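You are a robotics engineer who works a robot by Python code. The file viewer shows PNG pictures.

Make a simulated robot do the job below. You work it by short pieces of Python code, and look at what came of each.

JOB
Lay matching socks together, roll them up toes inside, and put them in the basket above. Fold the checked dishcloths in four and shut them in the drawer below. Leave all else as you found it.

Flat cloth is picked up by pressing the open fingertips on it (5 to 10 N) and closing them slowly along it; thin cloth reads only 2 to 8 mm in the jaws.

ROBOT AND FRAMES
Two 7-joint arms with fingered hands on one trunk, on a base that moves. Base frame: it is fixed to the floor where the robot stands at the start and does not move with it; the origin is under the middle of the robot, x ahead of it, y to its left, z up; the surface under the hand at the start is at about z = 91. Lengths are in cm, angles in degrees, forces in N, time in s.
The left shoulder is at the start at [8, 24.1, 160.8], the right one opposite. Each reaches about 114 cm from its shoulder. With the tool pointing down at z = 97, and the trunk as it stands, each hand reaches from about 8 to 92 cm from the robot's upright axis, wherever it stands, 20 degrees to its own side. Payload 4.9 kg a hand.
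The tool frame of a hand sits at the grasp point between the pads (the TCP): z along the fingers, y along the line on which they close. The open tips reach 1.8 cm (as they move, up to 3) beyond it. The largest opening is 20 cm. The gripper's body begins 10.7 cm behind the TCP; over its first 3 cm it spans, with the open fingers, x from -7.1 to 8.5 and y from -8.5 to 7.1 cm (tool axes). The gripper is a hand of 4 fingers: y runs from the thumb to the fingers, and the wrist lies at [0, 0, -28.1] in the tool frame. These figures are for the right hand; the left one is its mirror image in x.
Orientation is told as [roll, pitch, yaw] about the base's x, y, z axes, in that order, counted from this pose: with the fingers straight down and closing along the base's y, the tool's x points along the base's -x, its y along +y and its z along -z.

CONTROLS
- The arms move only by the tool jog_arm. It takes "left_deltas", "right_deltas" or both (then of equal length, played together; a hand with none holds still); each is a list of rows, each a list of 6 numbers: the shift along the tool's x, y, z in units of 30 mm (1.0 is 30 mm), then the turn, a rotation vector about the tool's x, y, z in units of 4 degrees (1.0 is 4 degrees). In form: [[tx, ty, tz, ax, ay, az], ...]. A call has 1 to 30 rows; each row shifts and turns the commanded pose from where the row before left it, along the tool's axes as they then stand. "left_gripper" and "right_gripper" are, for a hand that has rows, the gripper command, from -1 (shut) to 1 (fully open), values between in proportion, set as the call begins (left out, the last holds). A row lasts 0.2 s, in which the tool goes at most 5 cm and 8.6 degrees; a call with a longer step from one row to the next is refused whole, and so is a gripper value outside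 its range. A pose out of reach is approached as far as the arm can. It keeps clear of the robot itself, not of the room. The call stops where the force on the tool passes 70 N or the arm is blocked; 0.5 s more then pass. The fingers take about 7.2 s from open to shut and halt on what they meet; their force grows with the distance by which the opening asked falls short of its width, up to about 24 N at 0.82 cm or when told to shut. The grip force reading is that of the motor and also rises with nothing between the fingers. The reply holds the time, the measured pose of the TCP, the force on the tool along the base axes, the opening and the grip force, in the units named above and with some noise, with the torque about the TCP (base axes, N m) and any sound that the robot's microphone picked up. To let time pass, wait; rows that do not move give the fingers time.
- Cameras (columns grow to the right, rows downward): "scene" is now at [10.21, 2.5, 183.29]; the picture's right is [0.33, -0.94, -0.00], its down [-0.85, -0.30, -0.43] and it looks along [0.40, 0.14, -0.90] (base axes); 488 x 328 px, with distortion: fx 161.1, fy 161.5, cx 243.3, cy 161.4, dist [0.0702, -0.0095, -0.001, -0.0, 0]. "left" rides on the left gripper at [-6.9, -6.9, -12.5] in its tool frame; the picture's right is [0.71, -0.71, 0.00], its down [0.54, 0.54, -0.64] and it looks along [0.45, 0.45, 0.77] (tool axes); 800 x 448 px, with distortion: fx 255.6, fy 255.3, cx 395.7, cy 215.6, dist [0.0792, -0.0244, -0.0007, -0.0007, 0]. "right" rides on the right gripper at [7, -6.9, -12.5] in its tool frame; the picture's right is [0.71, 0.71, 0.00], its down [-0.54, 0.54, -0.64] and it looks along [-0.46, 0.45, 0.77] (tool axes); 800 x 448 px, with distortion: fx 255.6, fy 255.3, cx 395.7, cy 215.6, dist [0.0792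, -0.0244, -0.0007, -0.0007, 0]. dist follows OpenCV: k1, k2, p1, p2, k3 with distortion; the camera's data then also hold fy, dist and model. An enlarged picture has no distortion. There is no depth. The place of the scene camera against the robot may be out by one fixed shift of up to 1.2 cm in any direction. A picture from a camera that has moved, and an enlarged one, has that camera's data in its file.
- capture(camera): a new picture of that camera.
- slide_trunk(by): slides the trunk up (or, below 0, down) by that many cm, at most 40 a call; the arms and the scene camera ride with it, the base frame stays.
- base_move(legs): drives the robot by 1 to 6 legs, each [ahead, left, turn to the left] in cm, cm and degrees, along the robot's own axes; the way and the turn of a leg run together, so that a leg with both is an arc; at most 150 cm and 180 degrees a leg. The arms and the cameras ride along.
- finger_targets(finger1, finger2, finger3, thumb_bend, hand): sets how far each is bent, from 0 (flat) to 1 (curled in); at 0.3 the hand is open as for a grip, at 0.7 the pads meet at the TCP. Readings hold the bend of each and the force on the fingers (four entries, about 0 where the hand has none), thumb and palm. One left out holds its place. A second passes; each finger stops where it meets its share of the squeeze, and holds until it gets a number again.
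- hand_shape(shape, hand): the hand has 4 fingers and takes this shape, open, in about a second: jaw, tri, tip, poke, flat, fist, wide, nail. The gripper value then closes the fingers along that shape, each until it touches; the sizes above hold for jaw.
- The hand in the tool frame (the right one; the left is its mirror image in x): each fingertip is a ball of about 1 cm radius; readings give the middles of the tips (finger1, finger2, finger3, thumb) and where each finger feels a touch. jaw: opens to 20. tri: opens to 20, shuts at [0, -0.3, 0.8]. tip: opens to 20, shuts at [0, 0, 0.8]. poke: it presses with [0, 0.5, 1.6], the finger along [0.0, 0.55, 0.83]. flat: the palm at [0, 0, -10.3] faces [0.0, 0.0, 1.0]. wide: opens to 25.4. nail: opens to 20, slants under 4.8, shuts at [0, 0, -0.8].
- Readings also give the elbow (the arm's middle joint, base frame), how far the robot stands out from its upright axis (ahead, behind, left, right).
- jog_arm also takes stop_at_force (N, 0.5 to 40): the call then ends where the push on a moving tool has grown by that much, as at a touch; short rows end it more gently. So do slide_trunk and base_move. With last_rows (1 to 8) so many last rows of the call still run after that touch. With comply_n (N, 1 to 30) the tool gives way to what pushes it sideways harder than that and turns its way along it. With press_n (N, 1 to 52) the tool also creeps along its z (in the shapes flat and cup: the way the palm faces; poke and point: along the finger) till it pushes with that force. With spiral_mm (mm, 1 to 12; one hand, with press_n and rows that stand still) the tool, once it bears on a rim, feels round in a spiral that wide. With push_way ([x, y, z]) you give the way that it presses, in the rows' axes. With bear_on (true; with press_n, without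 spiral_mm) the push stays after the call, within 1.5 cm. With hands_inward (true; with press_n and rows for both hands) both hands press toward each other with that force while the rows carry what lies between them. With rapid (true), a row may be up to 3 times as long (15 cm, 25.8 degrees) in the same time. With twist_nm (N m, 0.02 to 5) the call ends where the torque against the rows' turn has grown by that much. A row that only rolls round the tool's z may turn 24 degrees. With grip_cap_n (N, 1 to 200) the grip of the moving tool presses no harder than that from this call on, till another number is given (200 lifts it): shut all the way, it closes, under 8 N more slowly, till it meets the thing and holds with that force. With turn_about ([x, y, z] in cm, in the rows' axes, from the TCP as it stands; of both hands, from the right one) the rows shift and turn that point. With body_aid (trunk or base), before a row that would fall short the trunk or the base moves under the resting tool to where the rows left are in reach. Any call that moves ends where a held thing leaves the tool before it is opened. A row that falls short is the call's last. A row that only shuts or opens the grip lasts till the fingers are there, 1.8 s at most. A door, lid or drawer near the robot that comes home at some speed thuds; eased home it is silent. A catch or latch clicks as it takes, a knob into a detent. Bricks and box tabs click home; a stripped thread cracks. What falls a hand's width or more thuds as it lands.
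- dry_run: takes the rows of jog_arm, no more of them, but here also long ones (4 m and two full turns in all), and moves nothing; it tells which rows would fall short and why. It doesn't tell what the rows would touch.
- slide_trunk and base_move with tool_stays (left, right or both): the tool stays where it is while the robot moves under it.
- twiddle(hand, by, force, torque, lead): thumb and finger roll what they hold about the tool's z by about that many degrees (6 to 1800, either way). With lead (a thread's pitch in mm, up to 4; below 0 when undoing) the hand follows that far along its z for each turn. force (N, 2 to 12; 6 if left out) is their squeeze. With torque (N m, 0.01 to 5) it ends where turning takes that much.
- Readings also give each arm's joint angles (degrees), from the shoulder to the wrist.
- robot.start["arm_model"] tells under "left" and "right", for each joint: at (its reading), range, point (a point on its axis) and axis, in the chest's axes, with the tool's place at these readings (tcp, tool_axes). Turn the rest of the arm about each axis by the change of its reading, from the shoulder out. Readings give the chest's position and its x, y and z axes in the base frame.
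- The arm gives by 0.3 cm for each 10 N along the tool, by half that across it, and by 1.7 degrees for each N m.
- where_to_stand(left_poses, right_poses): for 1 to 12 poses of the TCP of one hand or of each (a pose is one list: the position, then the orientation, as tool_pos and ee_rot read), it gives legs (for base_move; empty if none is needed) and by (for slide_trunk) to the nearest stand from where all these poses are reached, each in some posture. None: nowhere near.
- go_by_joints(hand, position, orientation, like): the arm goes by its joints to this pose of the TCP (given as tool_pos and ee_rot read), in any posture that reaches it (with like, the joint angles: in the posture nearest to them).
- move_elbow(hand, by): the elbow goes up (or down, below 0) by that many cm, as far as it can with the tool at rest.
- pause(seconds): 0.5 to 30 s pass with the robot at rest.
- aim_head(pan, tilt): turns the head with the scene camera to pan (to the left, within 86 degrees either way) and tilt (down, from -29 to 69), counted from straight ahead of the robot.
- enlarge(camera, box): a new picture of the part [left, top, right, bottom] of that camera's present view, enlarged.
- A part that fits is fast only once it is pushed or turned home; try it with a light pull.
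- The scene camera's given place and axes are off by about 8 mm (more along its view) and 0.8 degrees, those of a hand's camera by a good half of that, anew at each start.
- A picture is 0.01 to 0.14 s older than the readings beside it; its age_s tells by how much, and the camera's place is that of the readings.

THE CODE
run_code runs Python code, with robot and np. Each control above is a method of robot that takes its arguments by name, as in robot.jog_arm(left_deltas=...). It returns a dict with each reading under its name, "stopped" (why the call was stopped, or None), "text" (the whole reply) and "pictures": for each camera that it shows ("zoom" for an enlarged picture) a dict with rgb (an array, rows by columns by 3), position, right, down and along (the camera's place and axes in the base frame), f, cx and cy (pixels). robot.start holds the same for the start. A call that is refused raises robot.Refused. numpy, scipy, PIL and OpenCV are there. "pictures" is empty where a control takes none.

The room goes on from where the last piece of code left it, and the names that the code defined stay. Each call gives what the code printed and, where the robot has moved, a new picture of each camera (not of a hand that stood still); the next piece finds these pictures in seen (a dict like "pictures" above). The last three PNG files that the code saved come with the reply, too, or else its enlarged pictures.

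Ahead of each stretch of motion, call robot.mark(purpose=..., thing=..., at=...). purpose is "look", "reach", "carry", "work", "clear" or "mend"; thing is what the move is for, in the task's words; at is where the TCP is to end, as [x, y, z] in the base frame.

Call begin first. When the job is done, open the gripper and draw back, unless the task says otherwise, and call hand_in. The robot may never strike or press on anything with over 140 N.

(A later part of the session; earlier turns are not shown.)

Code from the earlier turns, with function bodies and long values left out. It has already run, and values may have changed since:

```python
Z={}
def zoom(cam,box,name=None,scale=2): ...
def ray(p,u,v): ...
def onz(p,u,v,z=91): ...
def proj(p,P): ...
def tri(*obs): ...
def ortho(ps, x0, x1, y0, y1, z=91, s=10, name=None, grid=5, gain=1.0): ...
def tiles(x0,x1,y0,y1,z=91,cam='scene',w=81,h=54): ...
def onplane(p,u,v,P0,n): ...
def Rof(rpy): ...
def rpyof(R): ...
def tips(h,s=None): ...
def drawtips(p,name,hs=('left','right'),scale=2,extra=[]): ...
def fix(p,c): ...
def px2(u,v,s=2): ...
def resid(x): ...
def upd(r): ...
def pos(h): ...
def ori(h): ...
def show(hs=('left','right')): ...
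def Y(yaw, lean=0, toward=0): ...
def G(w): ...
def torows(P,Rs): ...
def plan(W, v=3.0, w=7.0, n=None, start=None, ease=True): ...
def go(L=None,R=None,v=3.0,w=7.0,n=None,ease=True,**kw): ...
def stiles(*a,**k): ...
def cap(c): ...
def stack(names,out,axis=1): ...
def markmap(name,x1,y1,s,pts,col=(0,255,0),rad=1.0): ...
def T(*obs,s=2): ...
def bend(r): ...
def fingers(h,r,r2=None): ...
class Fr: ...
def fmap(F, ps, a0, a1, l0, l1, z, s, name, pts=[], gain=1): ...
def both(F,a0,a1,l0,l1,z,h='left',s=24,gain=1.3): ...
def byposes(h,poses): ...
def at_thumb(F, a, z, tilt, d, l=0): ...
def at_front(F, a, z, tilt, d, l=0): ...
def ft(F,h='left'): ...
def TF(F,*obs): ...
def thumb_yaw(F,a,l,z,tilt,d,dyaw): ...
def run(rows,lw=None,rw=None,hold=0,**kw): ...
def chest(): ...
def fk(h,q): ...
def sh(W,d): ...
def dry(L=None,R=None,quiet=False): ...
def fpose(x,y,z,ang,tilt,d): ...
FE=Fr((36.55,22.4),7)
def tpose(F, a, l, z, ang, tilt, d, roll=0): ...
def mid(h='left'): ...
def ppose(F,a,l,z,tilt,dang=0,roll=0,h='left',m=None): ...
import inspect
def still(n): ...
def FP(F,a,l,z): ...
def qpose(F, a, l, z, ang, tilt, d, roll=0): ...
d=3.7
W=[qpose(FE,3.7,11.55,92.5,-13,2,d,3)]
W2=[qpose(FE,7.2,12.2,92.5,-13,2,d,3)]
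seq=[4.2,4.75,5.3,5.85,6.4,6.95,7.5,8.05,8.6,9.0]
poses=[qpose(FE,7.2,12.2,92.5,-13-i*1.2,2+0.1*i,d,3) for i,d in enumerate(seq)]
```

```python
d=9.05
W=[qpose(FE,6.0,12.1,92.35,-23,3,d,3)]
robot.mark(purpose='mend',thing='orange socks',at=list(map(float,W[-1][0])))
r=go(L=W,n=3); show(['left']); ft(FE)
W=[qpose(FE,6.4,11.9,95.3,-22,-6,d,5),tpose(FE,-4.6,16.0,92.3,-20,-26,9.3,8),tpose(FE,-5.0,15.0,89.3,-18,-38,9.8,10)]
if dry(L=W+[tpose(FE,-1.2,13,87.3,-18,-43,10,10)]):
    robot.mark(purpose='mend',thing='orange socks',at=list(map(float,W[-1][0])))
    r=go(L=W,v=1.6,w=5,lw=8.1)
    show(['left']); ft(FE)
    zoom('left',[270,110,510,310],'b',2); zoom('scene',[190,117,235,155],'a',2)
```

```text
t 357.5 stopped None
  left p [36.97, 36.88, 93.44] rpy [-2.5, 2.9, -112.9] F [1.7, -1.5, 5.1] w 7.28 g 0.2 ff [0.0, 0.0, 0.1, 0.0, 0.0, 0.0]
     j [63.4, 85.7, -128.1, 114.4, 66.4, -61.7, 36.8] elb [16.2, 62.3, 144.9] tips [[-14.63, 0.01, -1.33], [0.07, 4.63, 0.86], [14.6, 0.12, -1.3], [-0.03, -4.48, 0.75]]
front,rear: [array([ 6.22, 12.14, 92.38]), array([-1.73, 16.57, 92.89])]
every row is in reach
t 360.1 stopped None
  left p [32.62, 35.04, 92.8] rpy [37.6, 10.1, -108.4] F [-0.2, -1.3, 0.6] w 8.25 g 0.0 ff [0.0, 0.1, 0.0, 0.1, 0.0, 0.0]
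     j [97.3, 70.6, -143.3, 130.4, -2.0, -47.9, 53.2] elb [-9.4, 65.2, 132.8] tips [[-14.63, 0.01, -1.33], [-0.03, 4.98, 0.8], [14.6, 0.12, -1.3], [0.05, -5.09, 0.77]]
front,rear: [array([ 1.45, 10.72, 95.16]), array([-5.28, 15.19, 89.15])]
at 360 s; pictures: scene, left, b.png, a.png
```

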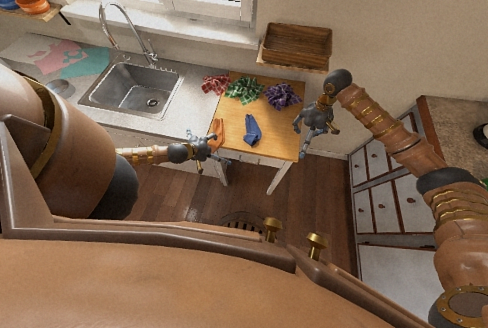

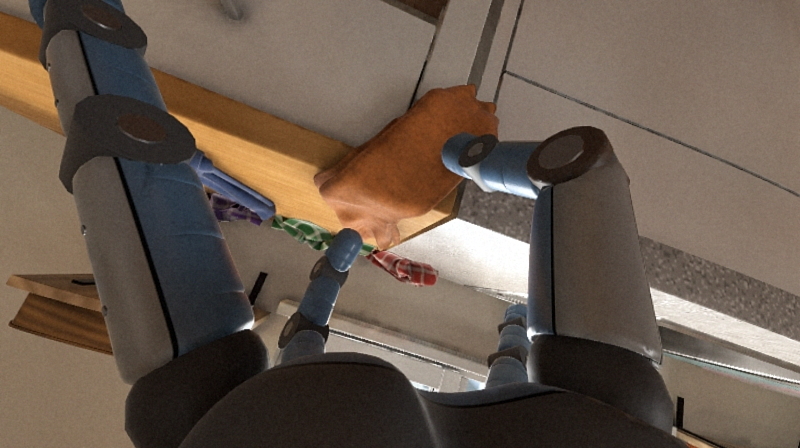

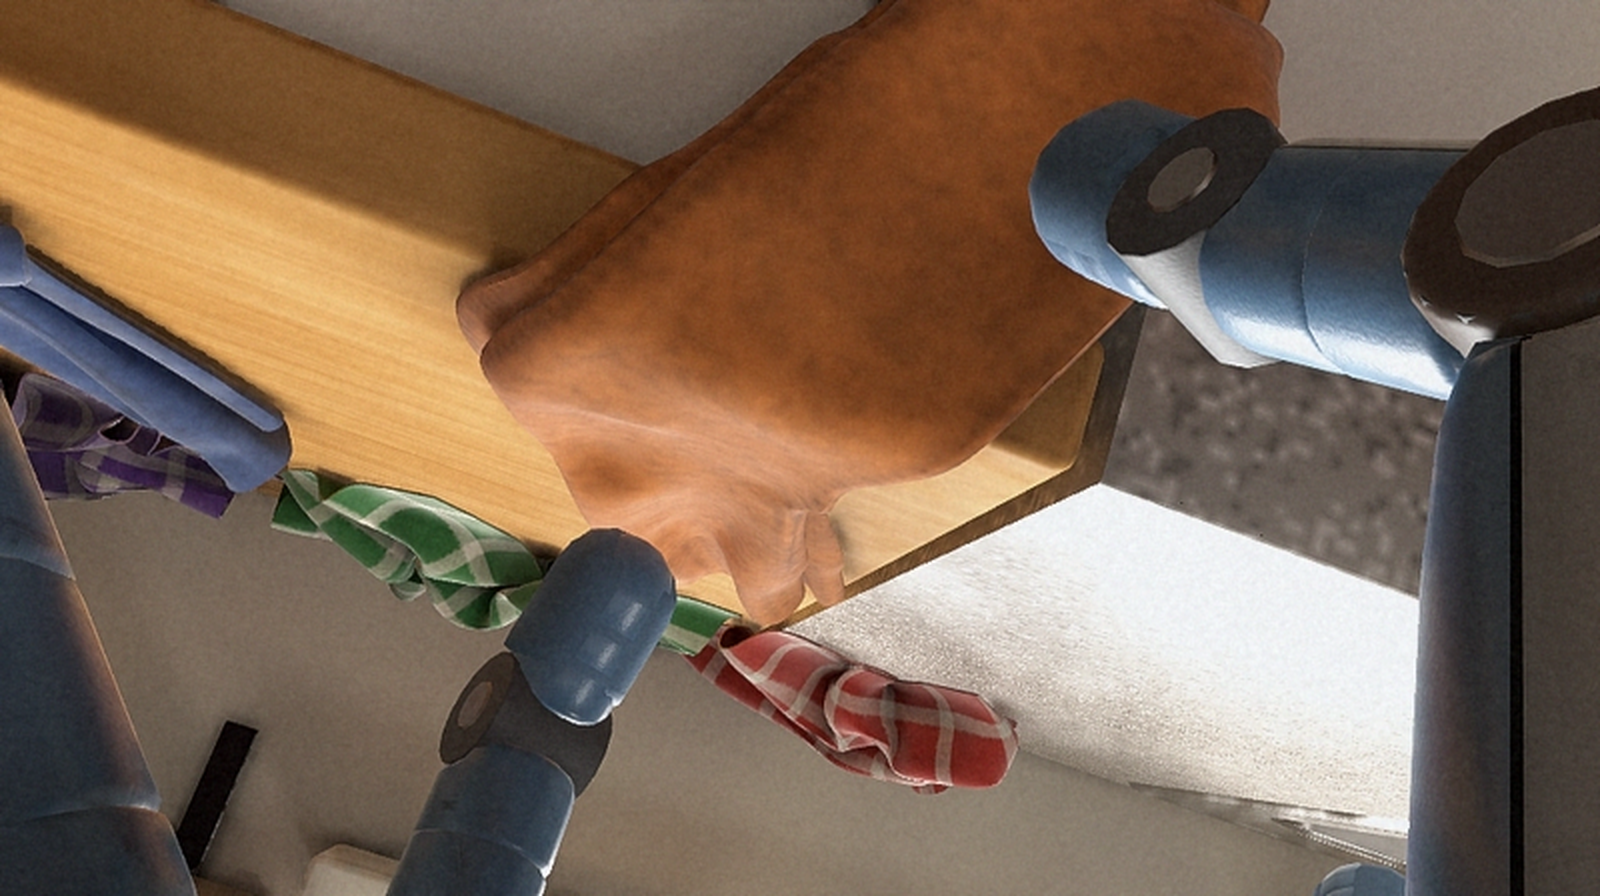

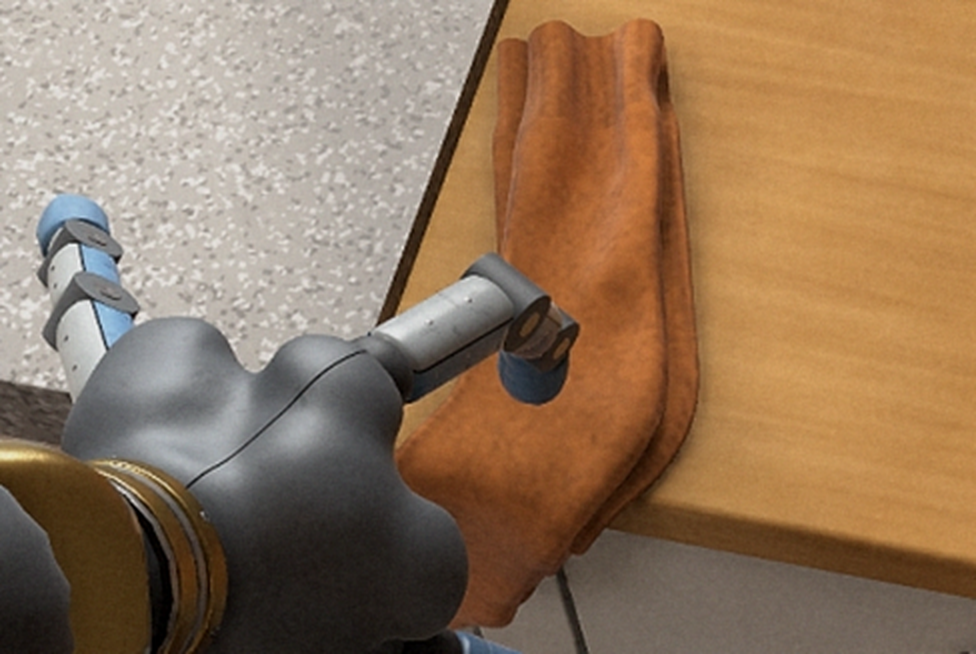

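```python
d=10.05
W=[qpose(FE,1.4,11.9,93.6,-18,-33,d,8),qpose(FE,1.4,12.0,92.4,-18,-26,d,7)]
W2=[qpose(FE,1.9,11.8,92.35,-18,-8,d,5),qpose(FE,4.5,10.6,92.35,-18,4,d,3),qpose(FE,8.6,8.9,92.35,-18,8,d,2)]
if dry(L=W+W2):
    robot.mark(purpose='mend',thing='orange socks',at=list(map(float,W2[-1][0])))
    r=go(L=W+W2,v=1.0,w=5); show(['left']); ft(FE)
    zoom('left',[300,90,560,290],'b',2); zoom('scene',[195,112,240,152],'a',2); both(FE,-6,30,0,22,91.8,s=20)
```

```text
every row is in reach
t 364.4 stopped None
  left p [39.4, 33.77, 93.88] rpy [-7.5, 1.9, -107.9] F [-1.3, -1.4, 2.4] w 8.28 g 0.0 ff [0.1, 0.0, 0.0, 0.1, 0.0, 0.0]
     j [58.0, 82.7, -123.2, 108.4, 74.0, -68.5, 38.3] elb [19.6, 59.6, 142.8] tips [[-14.63, 0.01, -1.33], [-0.03, 5.08, 0.81], [14.6, 0.12, -1.3], [0.05, -5.09, 0.77]]
front,rear: [array([ 8.69,  8.88, 92.41]), array([-0.43, 13.15, 93.78])]
at 364 s; pictures: scene, left, b.png, a.png, o.png
```

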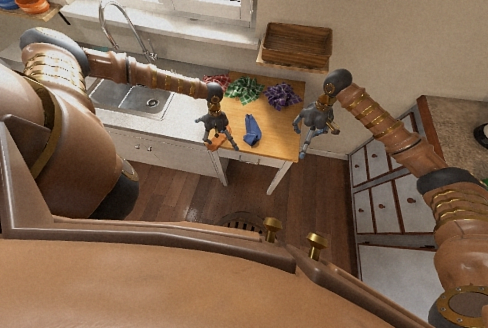

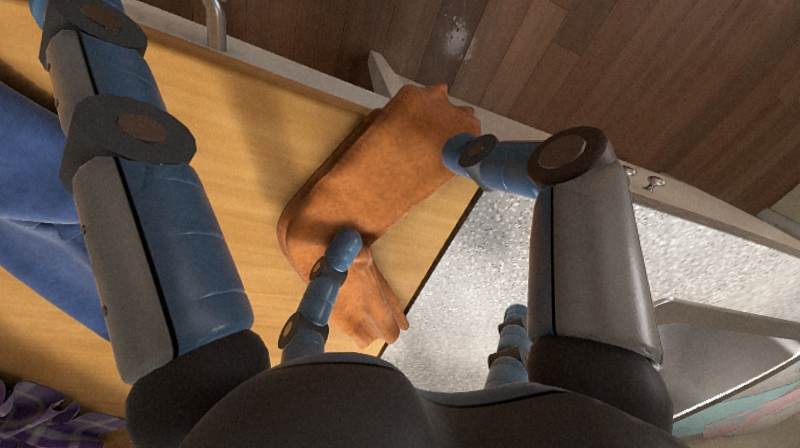

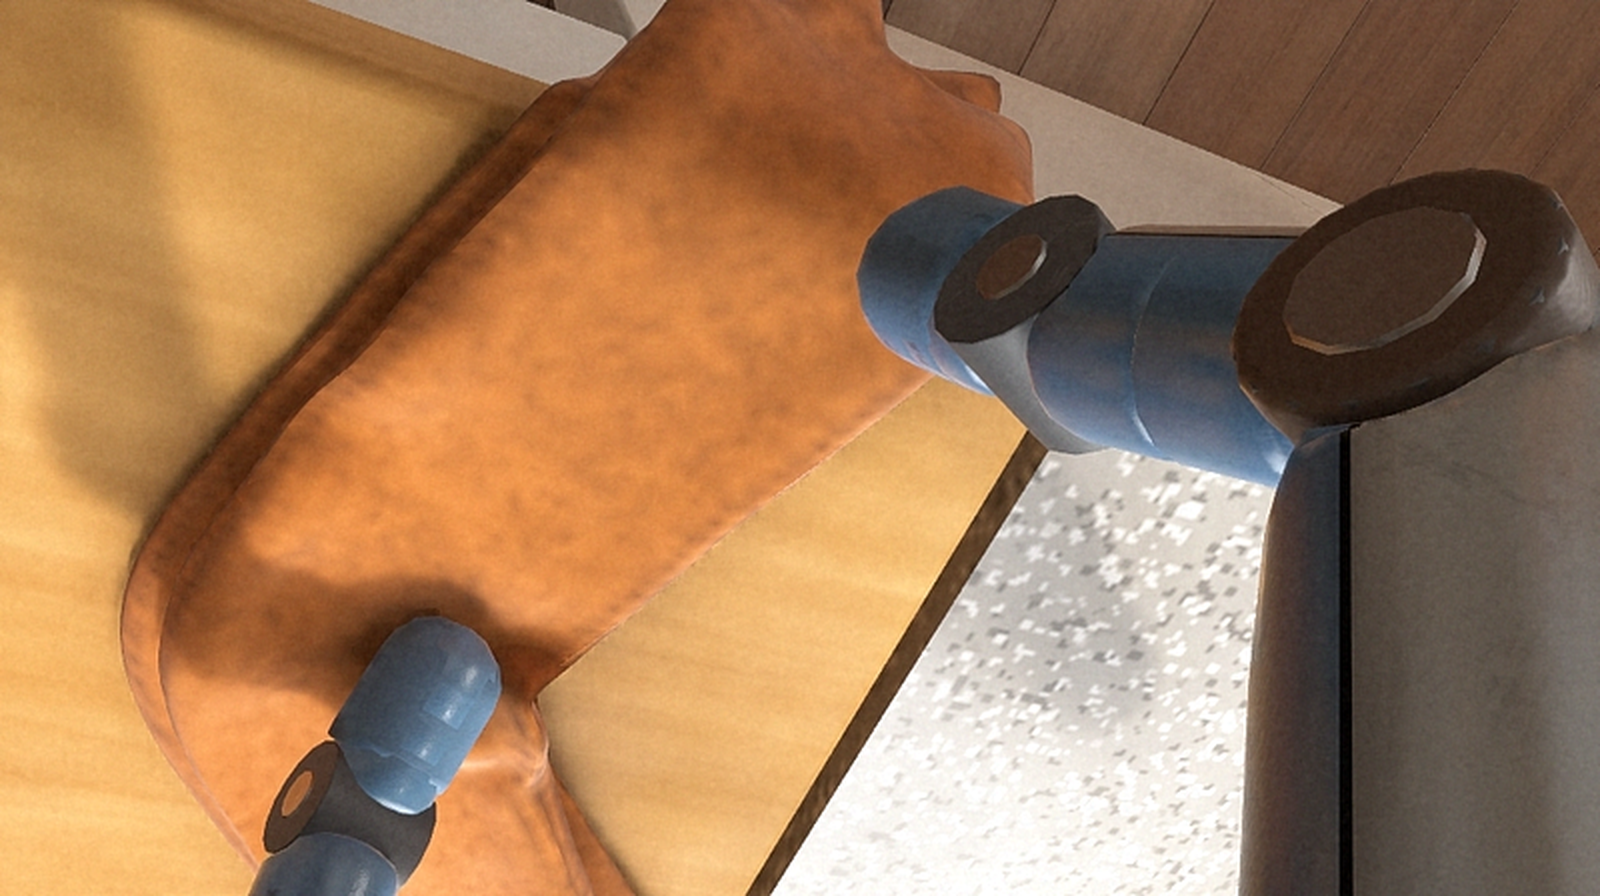

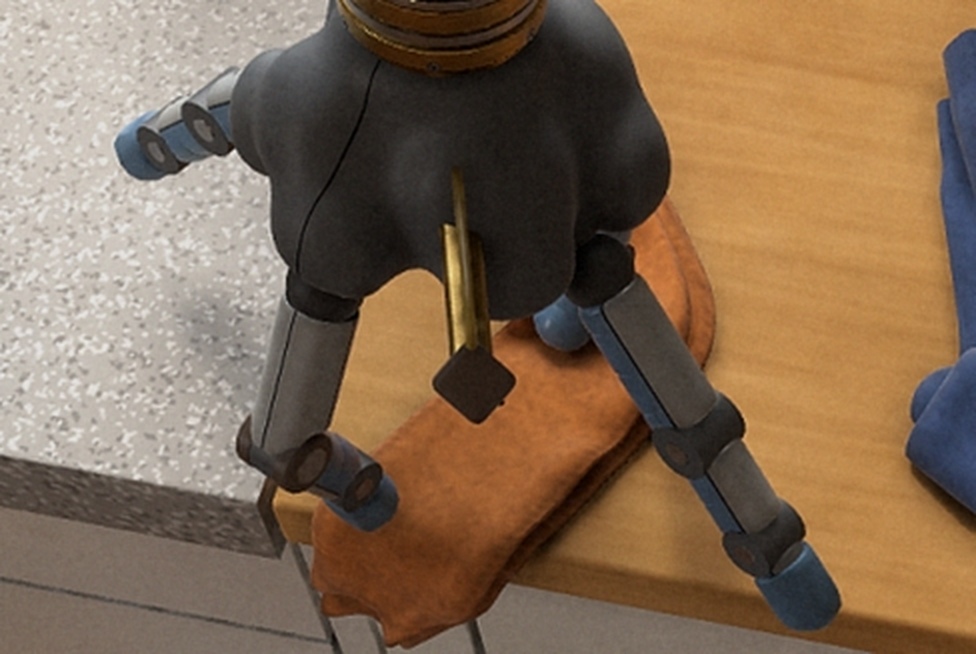

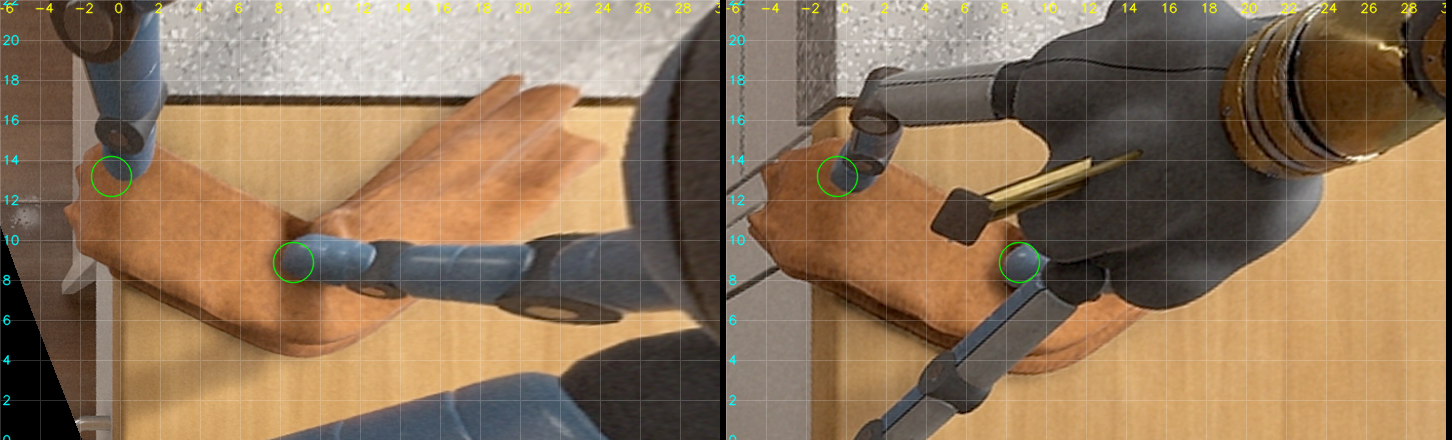

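```python
zoom('left',[370,60,510,170],'b',2); zoom('scene',[203,138,223,156],'a',2)
```

```text
at 364 s; pictures: b.png, a.png
```

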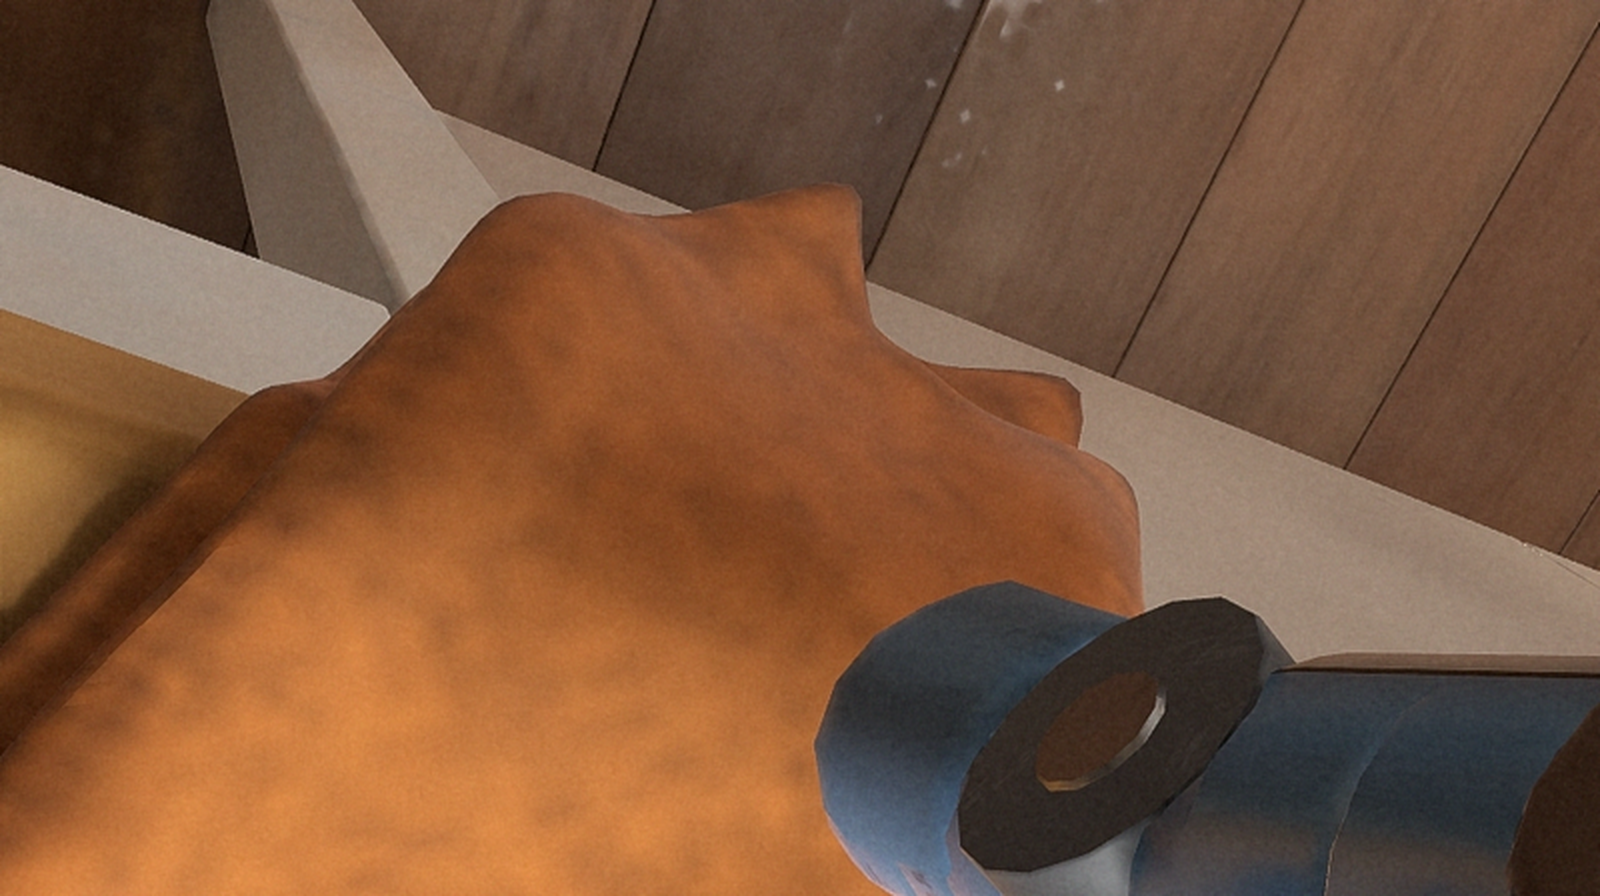

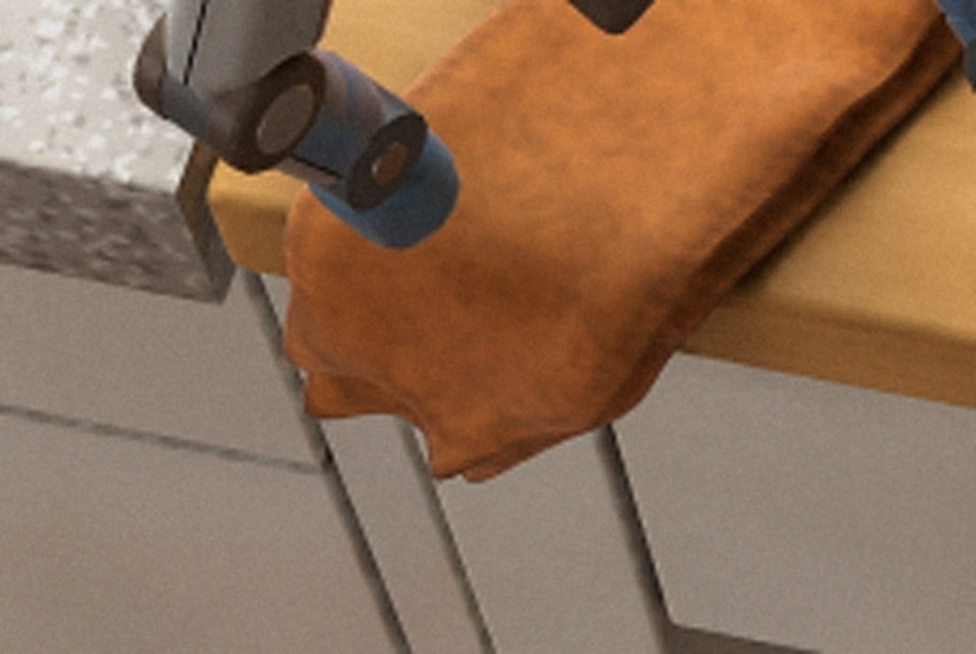

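```python
print('U right horn',TF(FE,('b',852,190),('a',437,475)))
print('L left horn',TF(FE,('b',1072,385),('a',308,414)))
print('U left',TF(FE,('b',1125,480),('a',290,352)))
print('U shoulder',TF(FE,('b',545,197),('a',603,422)))
```

```text
U right horn (array([-2.55, 12.96, 86.86]), [0.26, 0.26])
L left horn (array([-1.85, 15.54, 87.08]), [0.28, 0.28])
U left (array([-1.5 , 15.61, 88.77]), [0.27, 0.27])
U shoulder (array([-1.69, 10.01, 88.33]), [0.38, 0.38])
at 364 s; pictures: none, as the robot has not moved
```

```python
d=10.15
W=[qpose(FE,10.0,8.25,92.35,-18,8,d,2)]
robot.mark(purpose='mend',thing='orange socks',at=list(map(float,W[-1][0])))
r=go(L=W,n=3)
W=[qpose(FE,9.3,8.7,95.5,-18,2,d,4),tpose(FE,-5.0,15.3,92.6,-18,-22,d,8),tpose(FE,-5.6,15.0,87.6,-19,-40,d,10),tpose(FE,-3.6,13.8,86.4,-19,-43,d,10)]
if dry(L=W+[tpose(FE,-1.1,12.8,86.4,-19,-43,d,10)]):
    robot.mark(purpose='reach',thing='orange socks',at=list(map(float,W[-1][0])))
    r=go(L=W,v=1.8,w=5.5)
    show(['left']); ft(FE)
    zoom('left',[270,110,510,310],'b',2); zoom('scene',[190,117,235,155],'a',2)
```

```text
every row is in reach
t 368.6 stopped None
  left p [34.04, 34.03, 90.23] rpy [42.7, 9.8, -108.7] F [0.5, -0.7, -0.7] w 8.25 g 0.0 ff [0.0, 0.0, 0.1, 0.1, 0.1, 0.0]
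     j [98.3, 67.0, -145.5, 125.2, -11.1, -41.6, 57.1] elb [-10.1, 63.8, 130.1] tips [[-14.63, 0.01, -1.33], [0.03, 5.09, 0.83], [14.6, 0.12, -1.3], [0.05, -5.09, 0.77]]
front,rear: [array([ 2.61,  9.57, 93.04]), array([-3.66, 13.91, 86.28])]
at 369 s; pictures: scene, left, b.png, a.png
```

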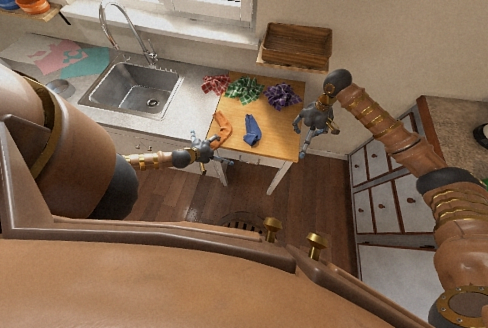

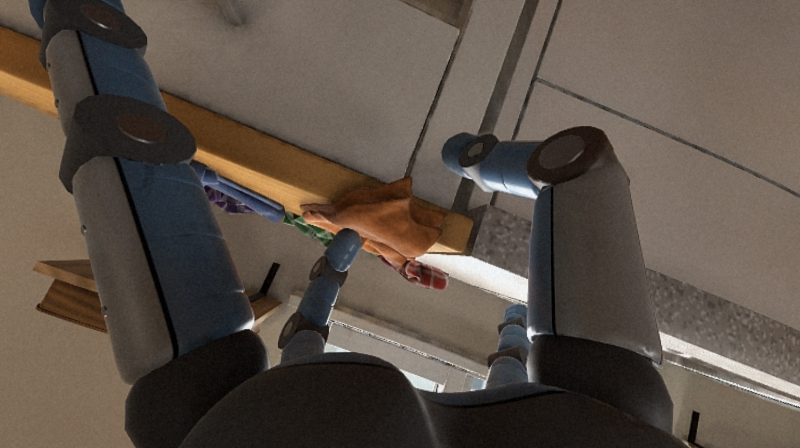

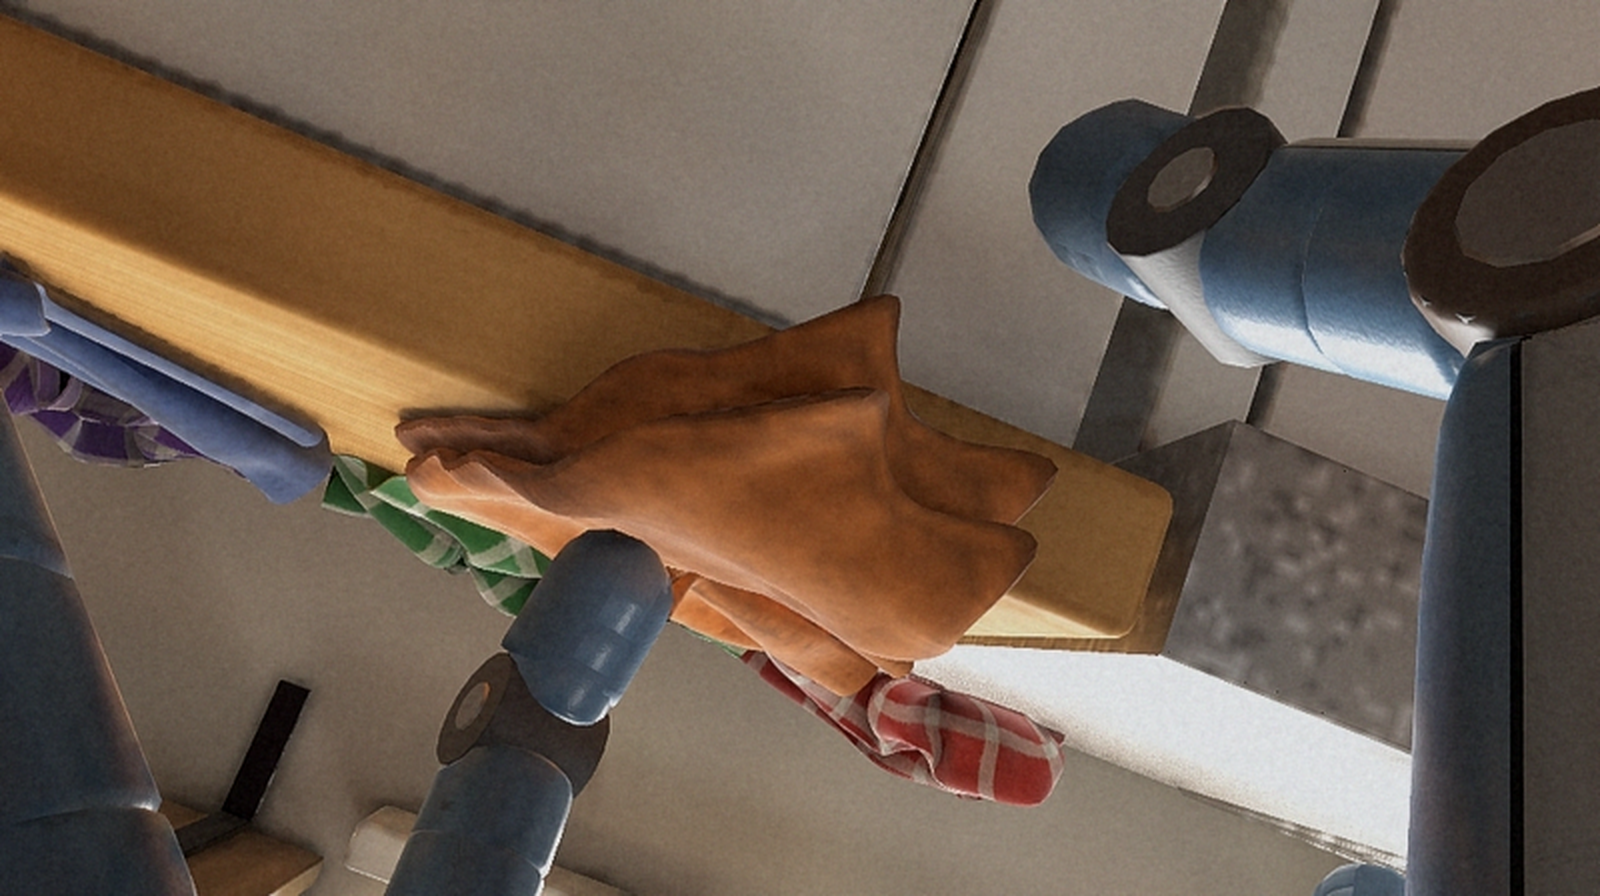

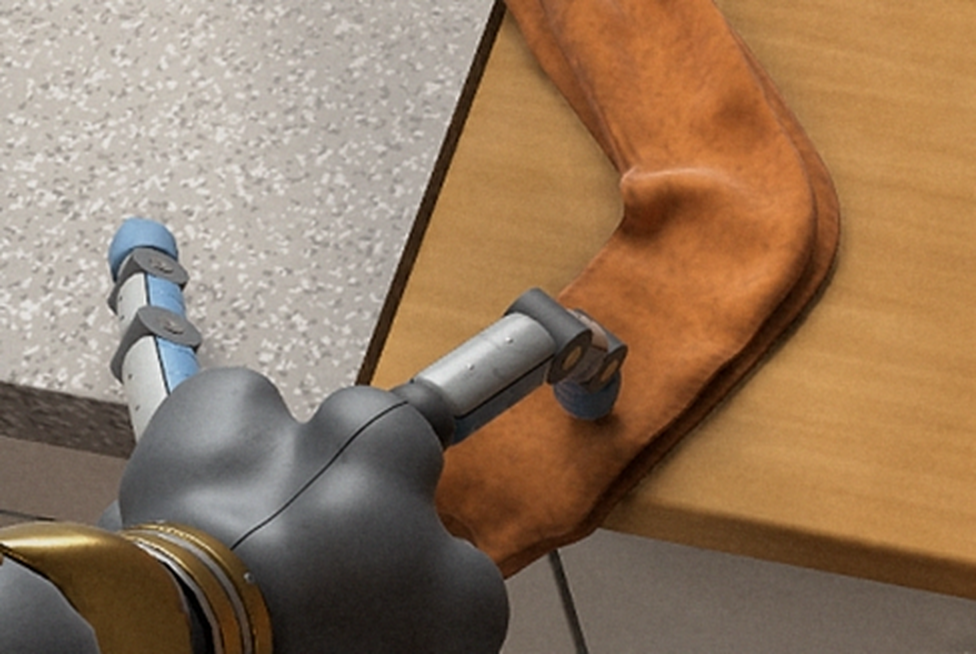

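```python
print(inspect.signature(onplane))
def ona(F,nm,u,v,a):
    p=Z[nm]; o=onz(p,u/2,v/2,91.0); c=np.array(p['position']); dv=o-c
    t=(a-(c-F.O)@F.u)/(dv@F.u); return F.of(c+t*dv)
for a in (-1.5,-2,-2.5): print(a,'L right',ona(FE,'b',893,298,a),'notch',ona(FE,'b',915,420,a),'L left',ona(FE,'b',1055,468,a),'sh',ona(FE,'b',650,352,a))
```

```text
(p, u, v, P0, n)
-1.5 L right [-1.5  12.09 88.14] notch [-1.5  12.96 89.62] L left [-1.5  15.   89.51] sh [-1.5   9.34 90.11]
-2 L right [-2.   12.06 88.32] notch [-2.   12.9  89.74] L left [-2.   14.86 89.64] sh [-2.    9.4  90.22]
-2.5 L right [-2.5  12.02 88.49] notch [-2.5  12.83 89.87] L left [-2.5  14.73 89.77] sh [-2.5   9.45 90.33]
at 369 s; pictures: none, as the robot has not moved
```

```python
d=10.15
W=[tpose(FE,-1.1,12.3,87.0,-19,-43,d,10)]
seq=[(-1.1,87.6,-43,9.7),(-1.12,88.3,-43,9.15),(-1.15,89.0,-43,8.6),(-1.15,89.7,-42,8.05),(-1.15,90.4,-41,7.5),(-1.15,91.0,-40,6.95),(-1.1,91.6,-38,6.4),(-.95,92.1,-36,5.85),(-.7,92.45,-33,5.3),(-.35,92.65,-29,4.75),(-.05,92.7,-24,4.2),(0.2,92.7,-18,3.65),(0.35,92.7,-12,3.2),(0.4,92.7,-7,3.2)]
poses=[tpose(FE,a,12.3,z,-19,t,d,10-i*0.5) for i,(a,z,t,d) in enumerate(seq)]
if dry(L=W+poses[2::3]):
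    robot.mark(purpose='reach',thing='orange socks',at=list(map(float,poses[-1][0])))
    r=go(L=W,v=1.2,w=4)
    if not r['bad']:
        r=run(byposes('left',poses),lw=1.3,grip_cap_n=8)
        show(['left']); ft(FE)
        zoom('left',[290,90,510,290],'b',2); zoom('scene',[195,114,240,152],'a',2)
```

```text
every row is in reach
t 373.1 stopped None
  left p [36.87, 34.07, 93.69] rpy [6.9, 3.8, -108.8] F [-0.7, -1.4, 0.4] w 1.58 g 0.1 ff [0.1, 0.0, 0.1, 0.0, 0.0, 0.0]
     j [64.6, 86.3, -130.9, 121.0, 53.1, -56.5, 51.9] elb [15.2, 62.9, 145.1] tips [[-14.01, 0.04, -0.83], [-0.02, 0.71, 0.37], [13.82, 0.0, -0.62], [-0.04, -1.36, 0.46]]
front,rear: [array([ 2.41, 11.22, 93.41]), array([ 0.57, 12.11, 93.07])]
at 373 s; pictures: scene, left, b.png, a.png
```

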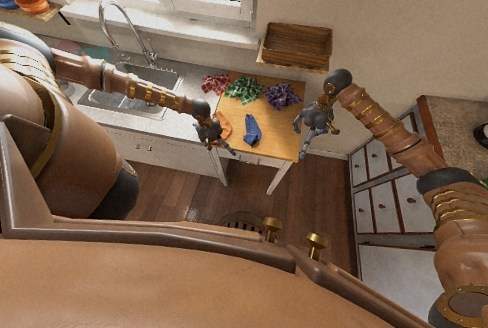

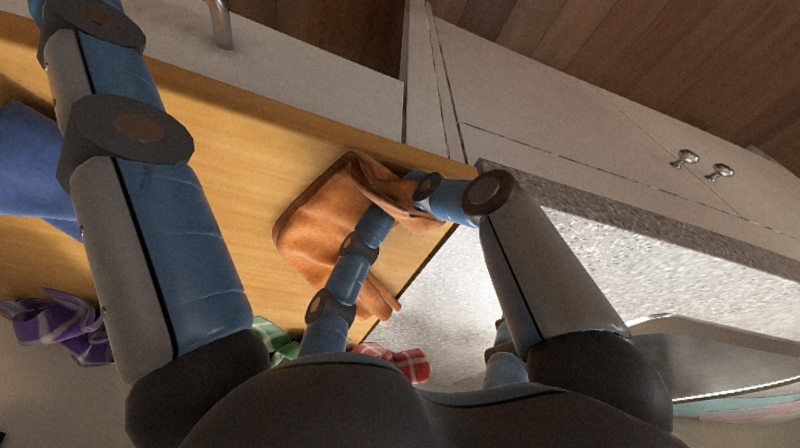

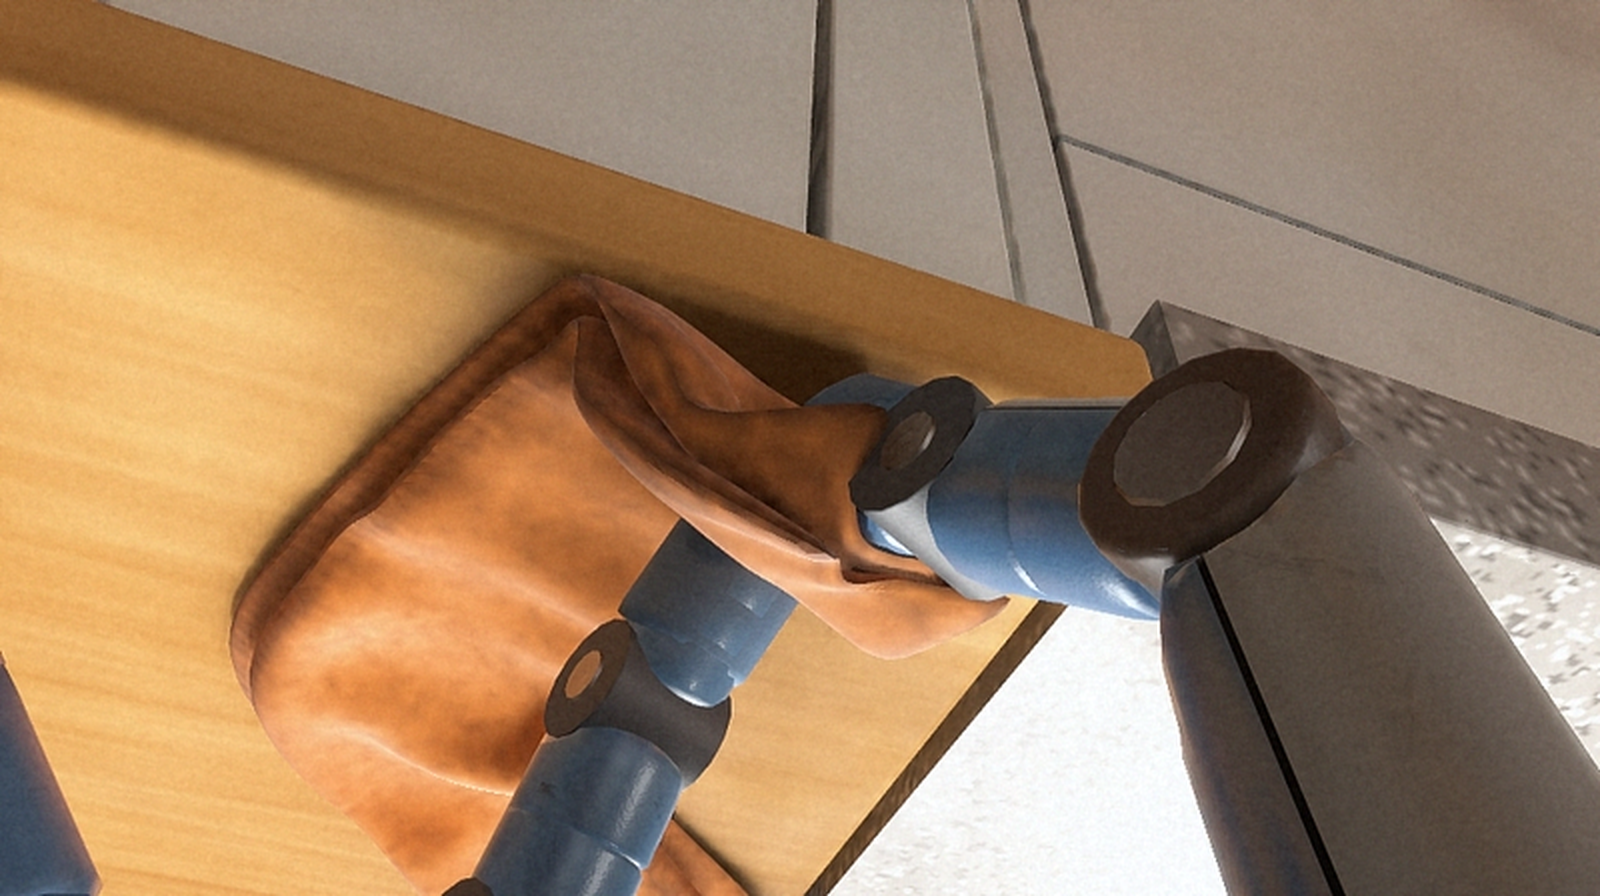

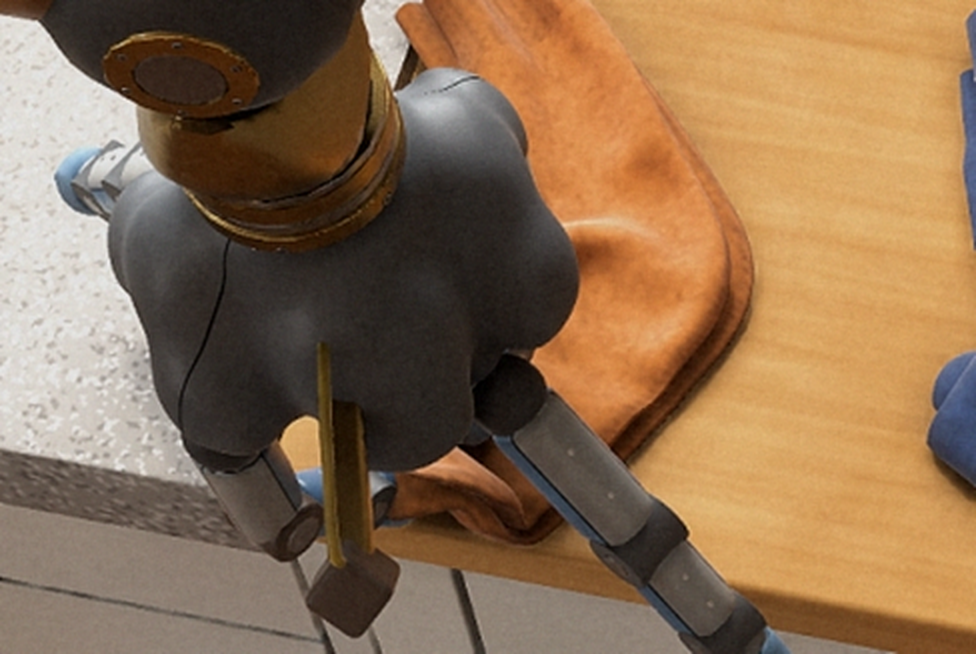

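```python
r=upd(robot.finger_targets(hand='left',finger1=0,finger3=0,finger2=0.74,thumb_bend=0.72))
m=mid('left'); print(m)
c=tips('left')[[1,3]].mean(0)
FA=Fr(c[:2],-19); print(c,FE.of(c))
W=[ppose(FA,0.4,0,94.1,12,-2,3,m=m),ppose(FA,1.5,-0.2,94.5,33,-6,1,m=m),ppose(FA,2.5,-0.5,94.1,50,-10,0,m=m)]
if dry(L=W):
    robot.mark(purpose='work',thing='orange socks',at=list(map(float,W[-1][0])))
    r=go(L=W,v=1.0,w=6)
    show(['left']); ft(FE)
    zoom('left',[290,90,510,290],'b',2); zoom('scene',[195,114,240,152],'a',2); both(FE,-6,30,0,22,92.3,s=20)
```

```text
[-0.08  0.06  0.7 ]
[36.99 34.01 92.99] [ 1.85 11.47 92.99]
every row is in reach
t 377.9 stopped None
  left p [39.67, 32.52, 94.66] rpy [-49.8, 0.0, -119.3] F [-1.0, 0.1, 1.1] w 14.31 g 0.0 ff [0.1, 0.0, 0.0, 0.0, 0.1, 0.1]
     j [28.4, 79.2, -129.3, 71.4, 104.4, -97.6, 13.1] elb [33.1, 41.9, 139.9] tips [[-15.54, -0.05, -2.18], [0.17, 1.07, 0.58], [13.34, 0.03, -0.24], [-0.06, -0.99, 0.83]]
front,rear: [array([ 4.63,  9.65, 93.47]), array([ 3.27, 10.37, 94.88])]
at 378 s; pictures: scene, left, b.png, a.png, o.png
```

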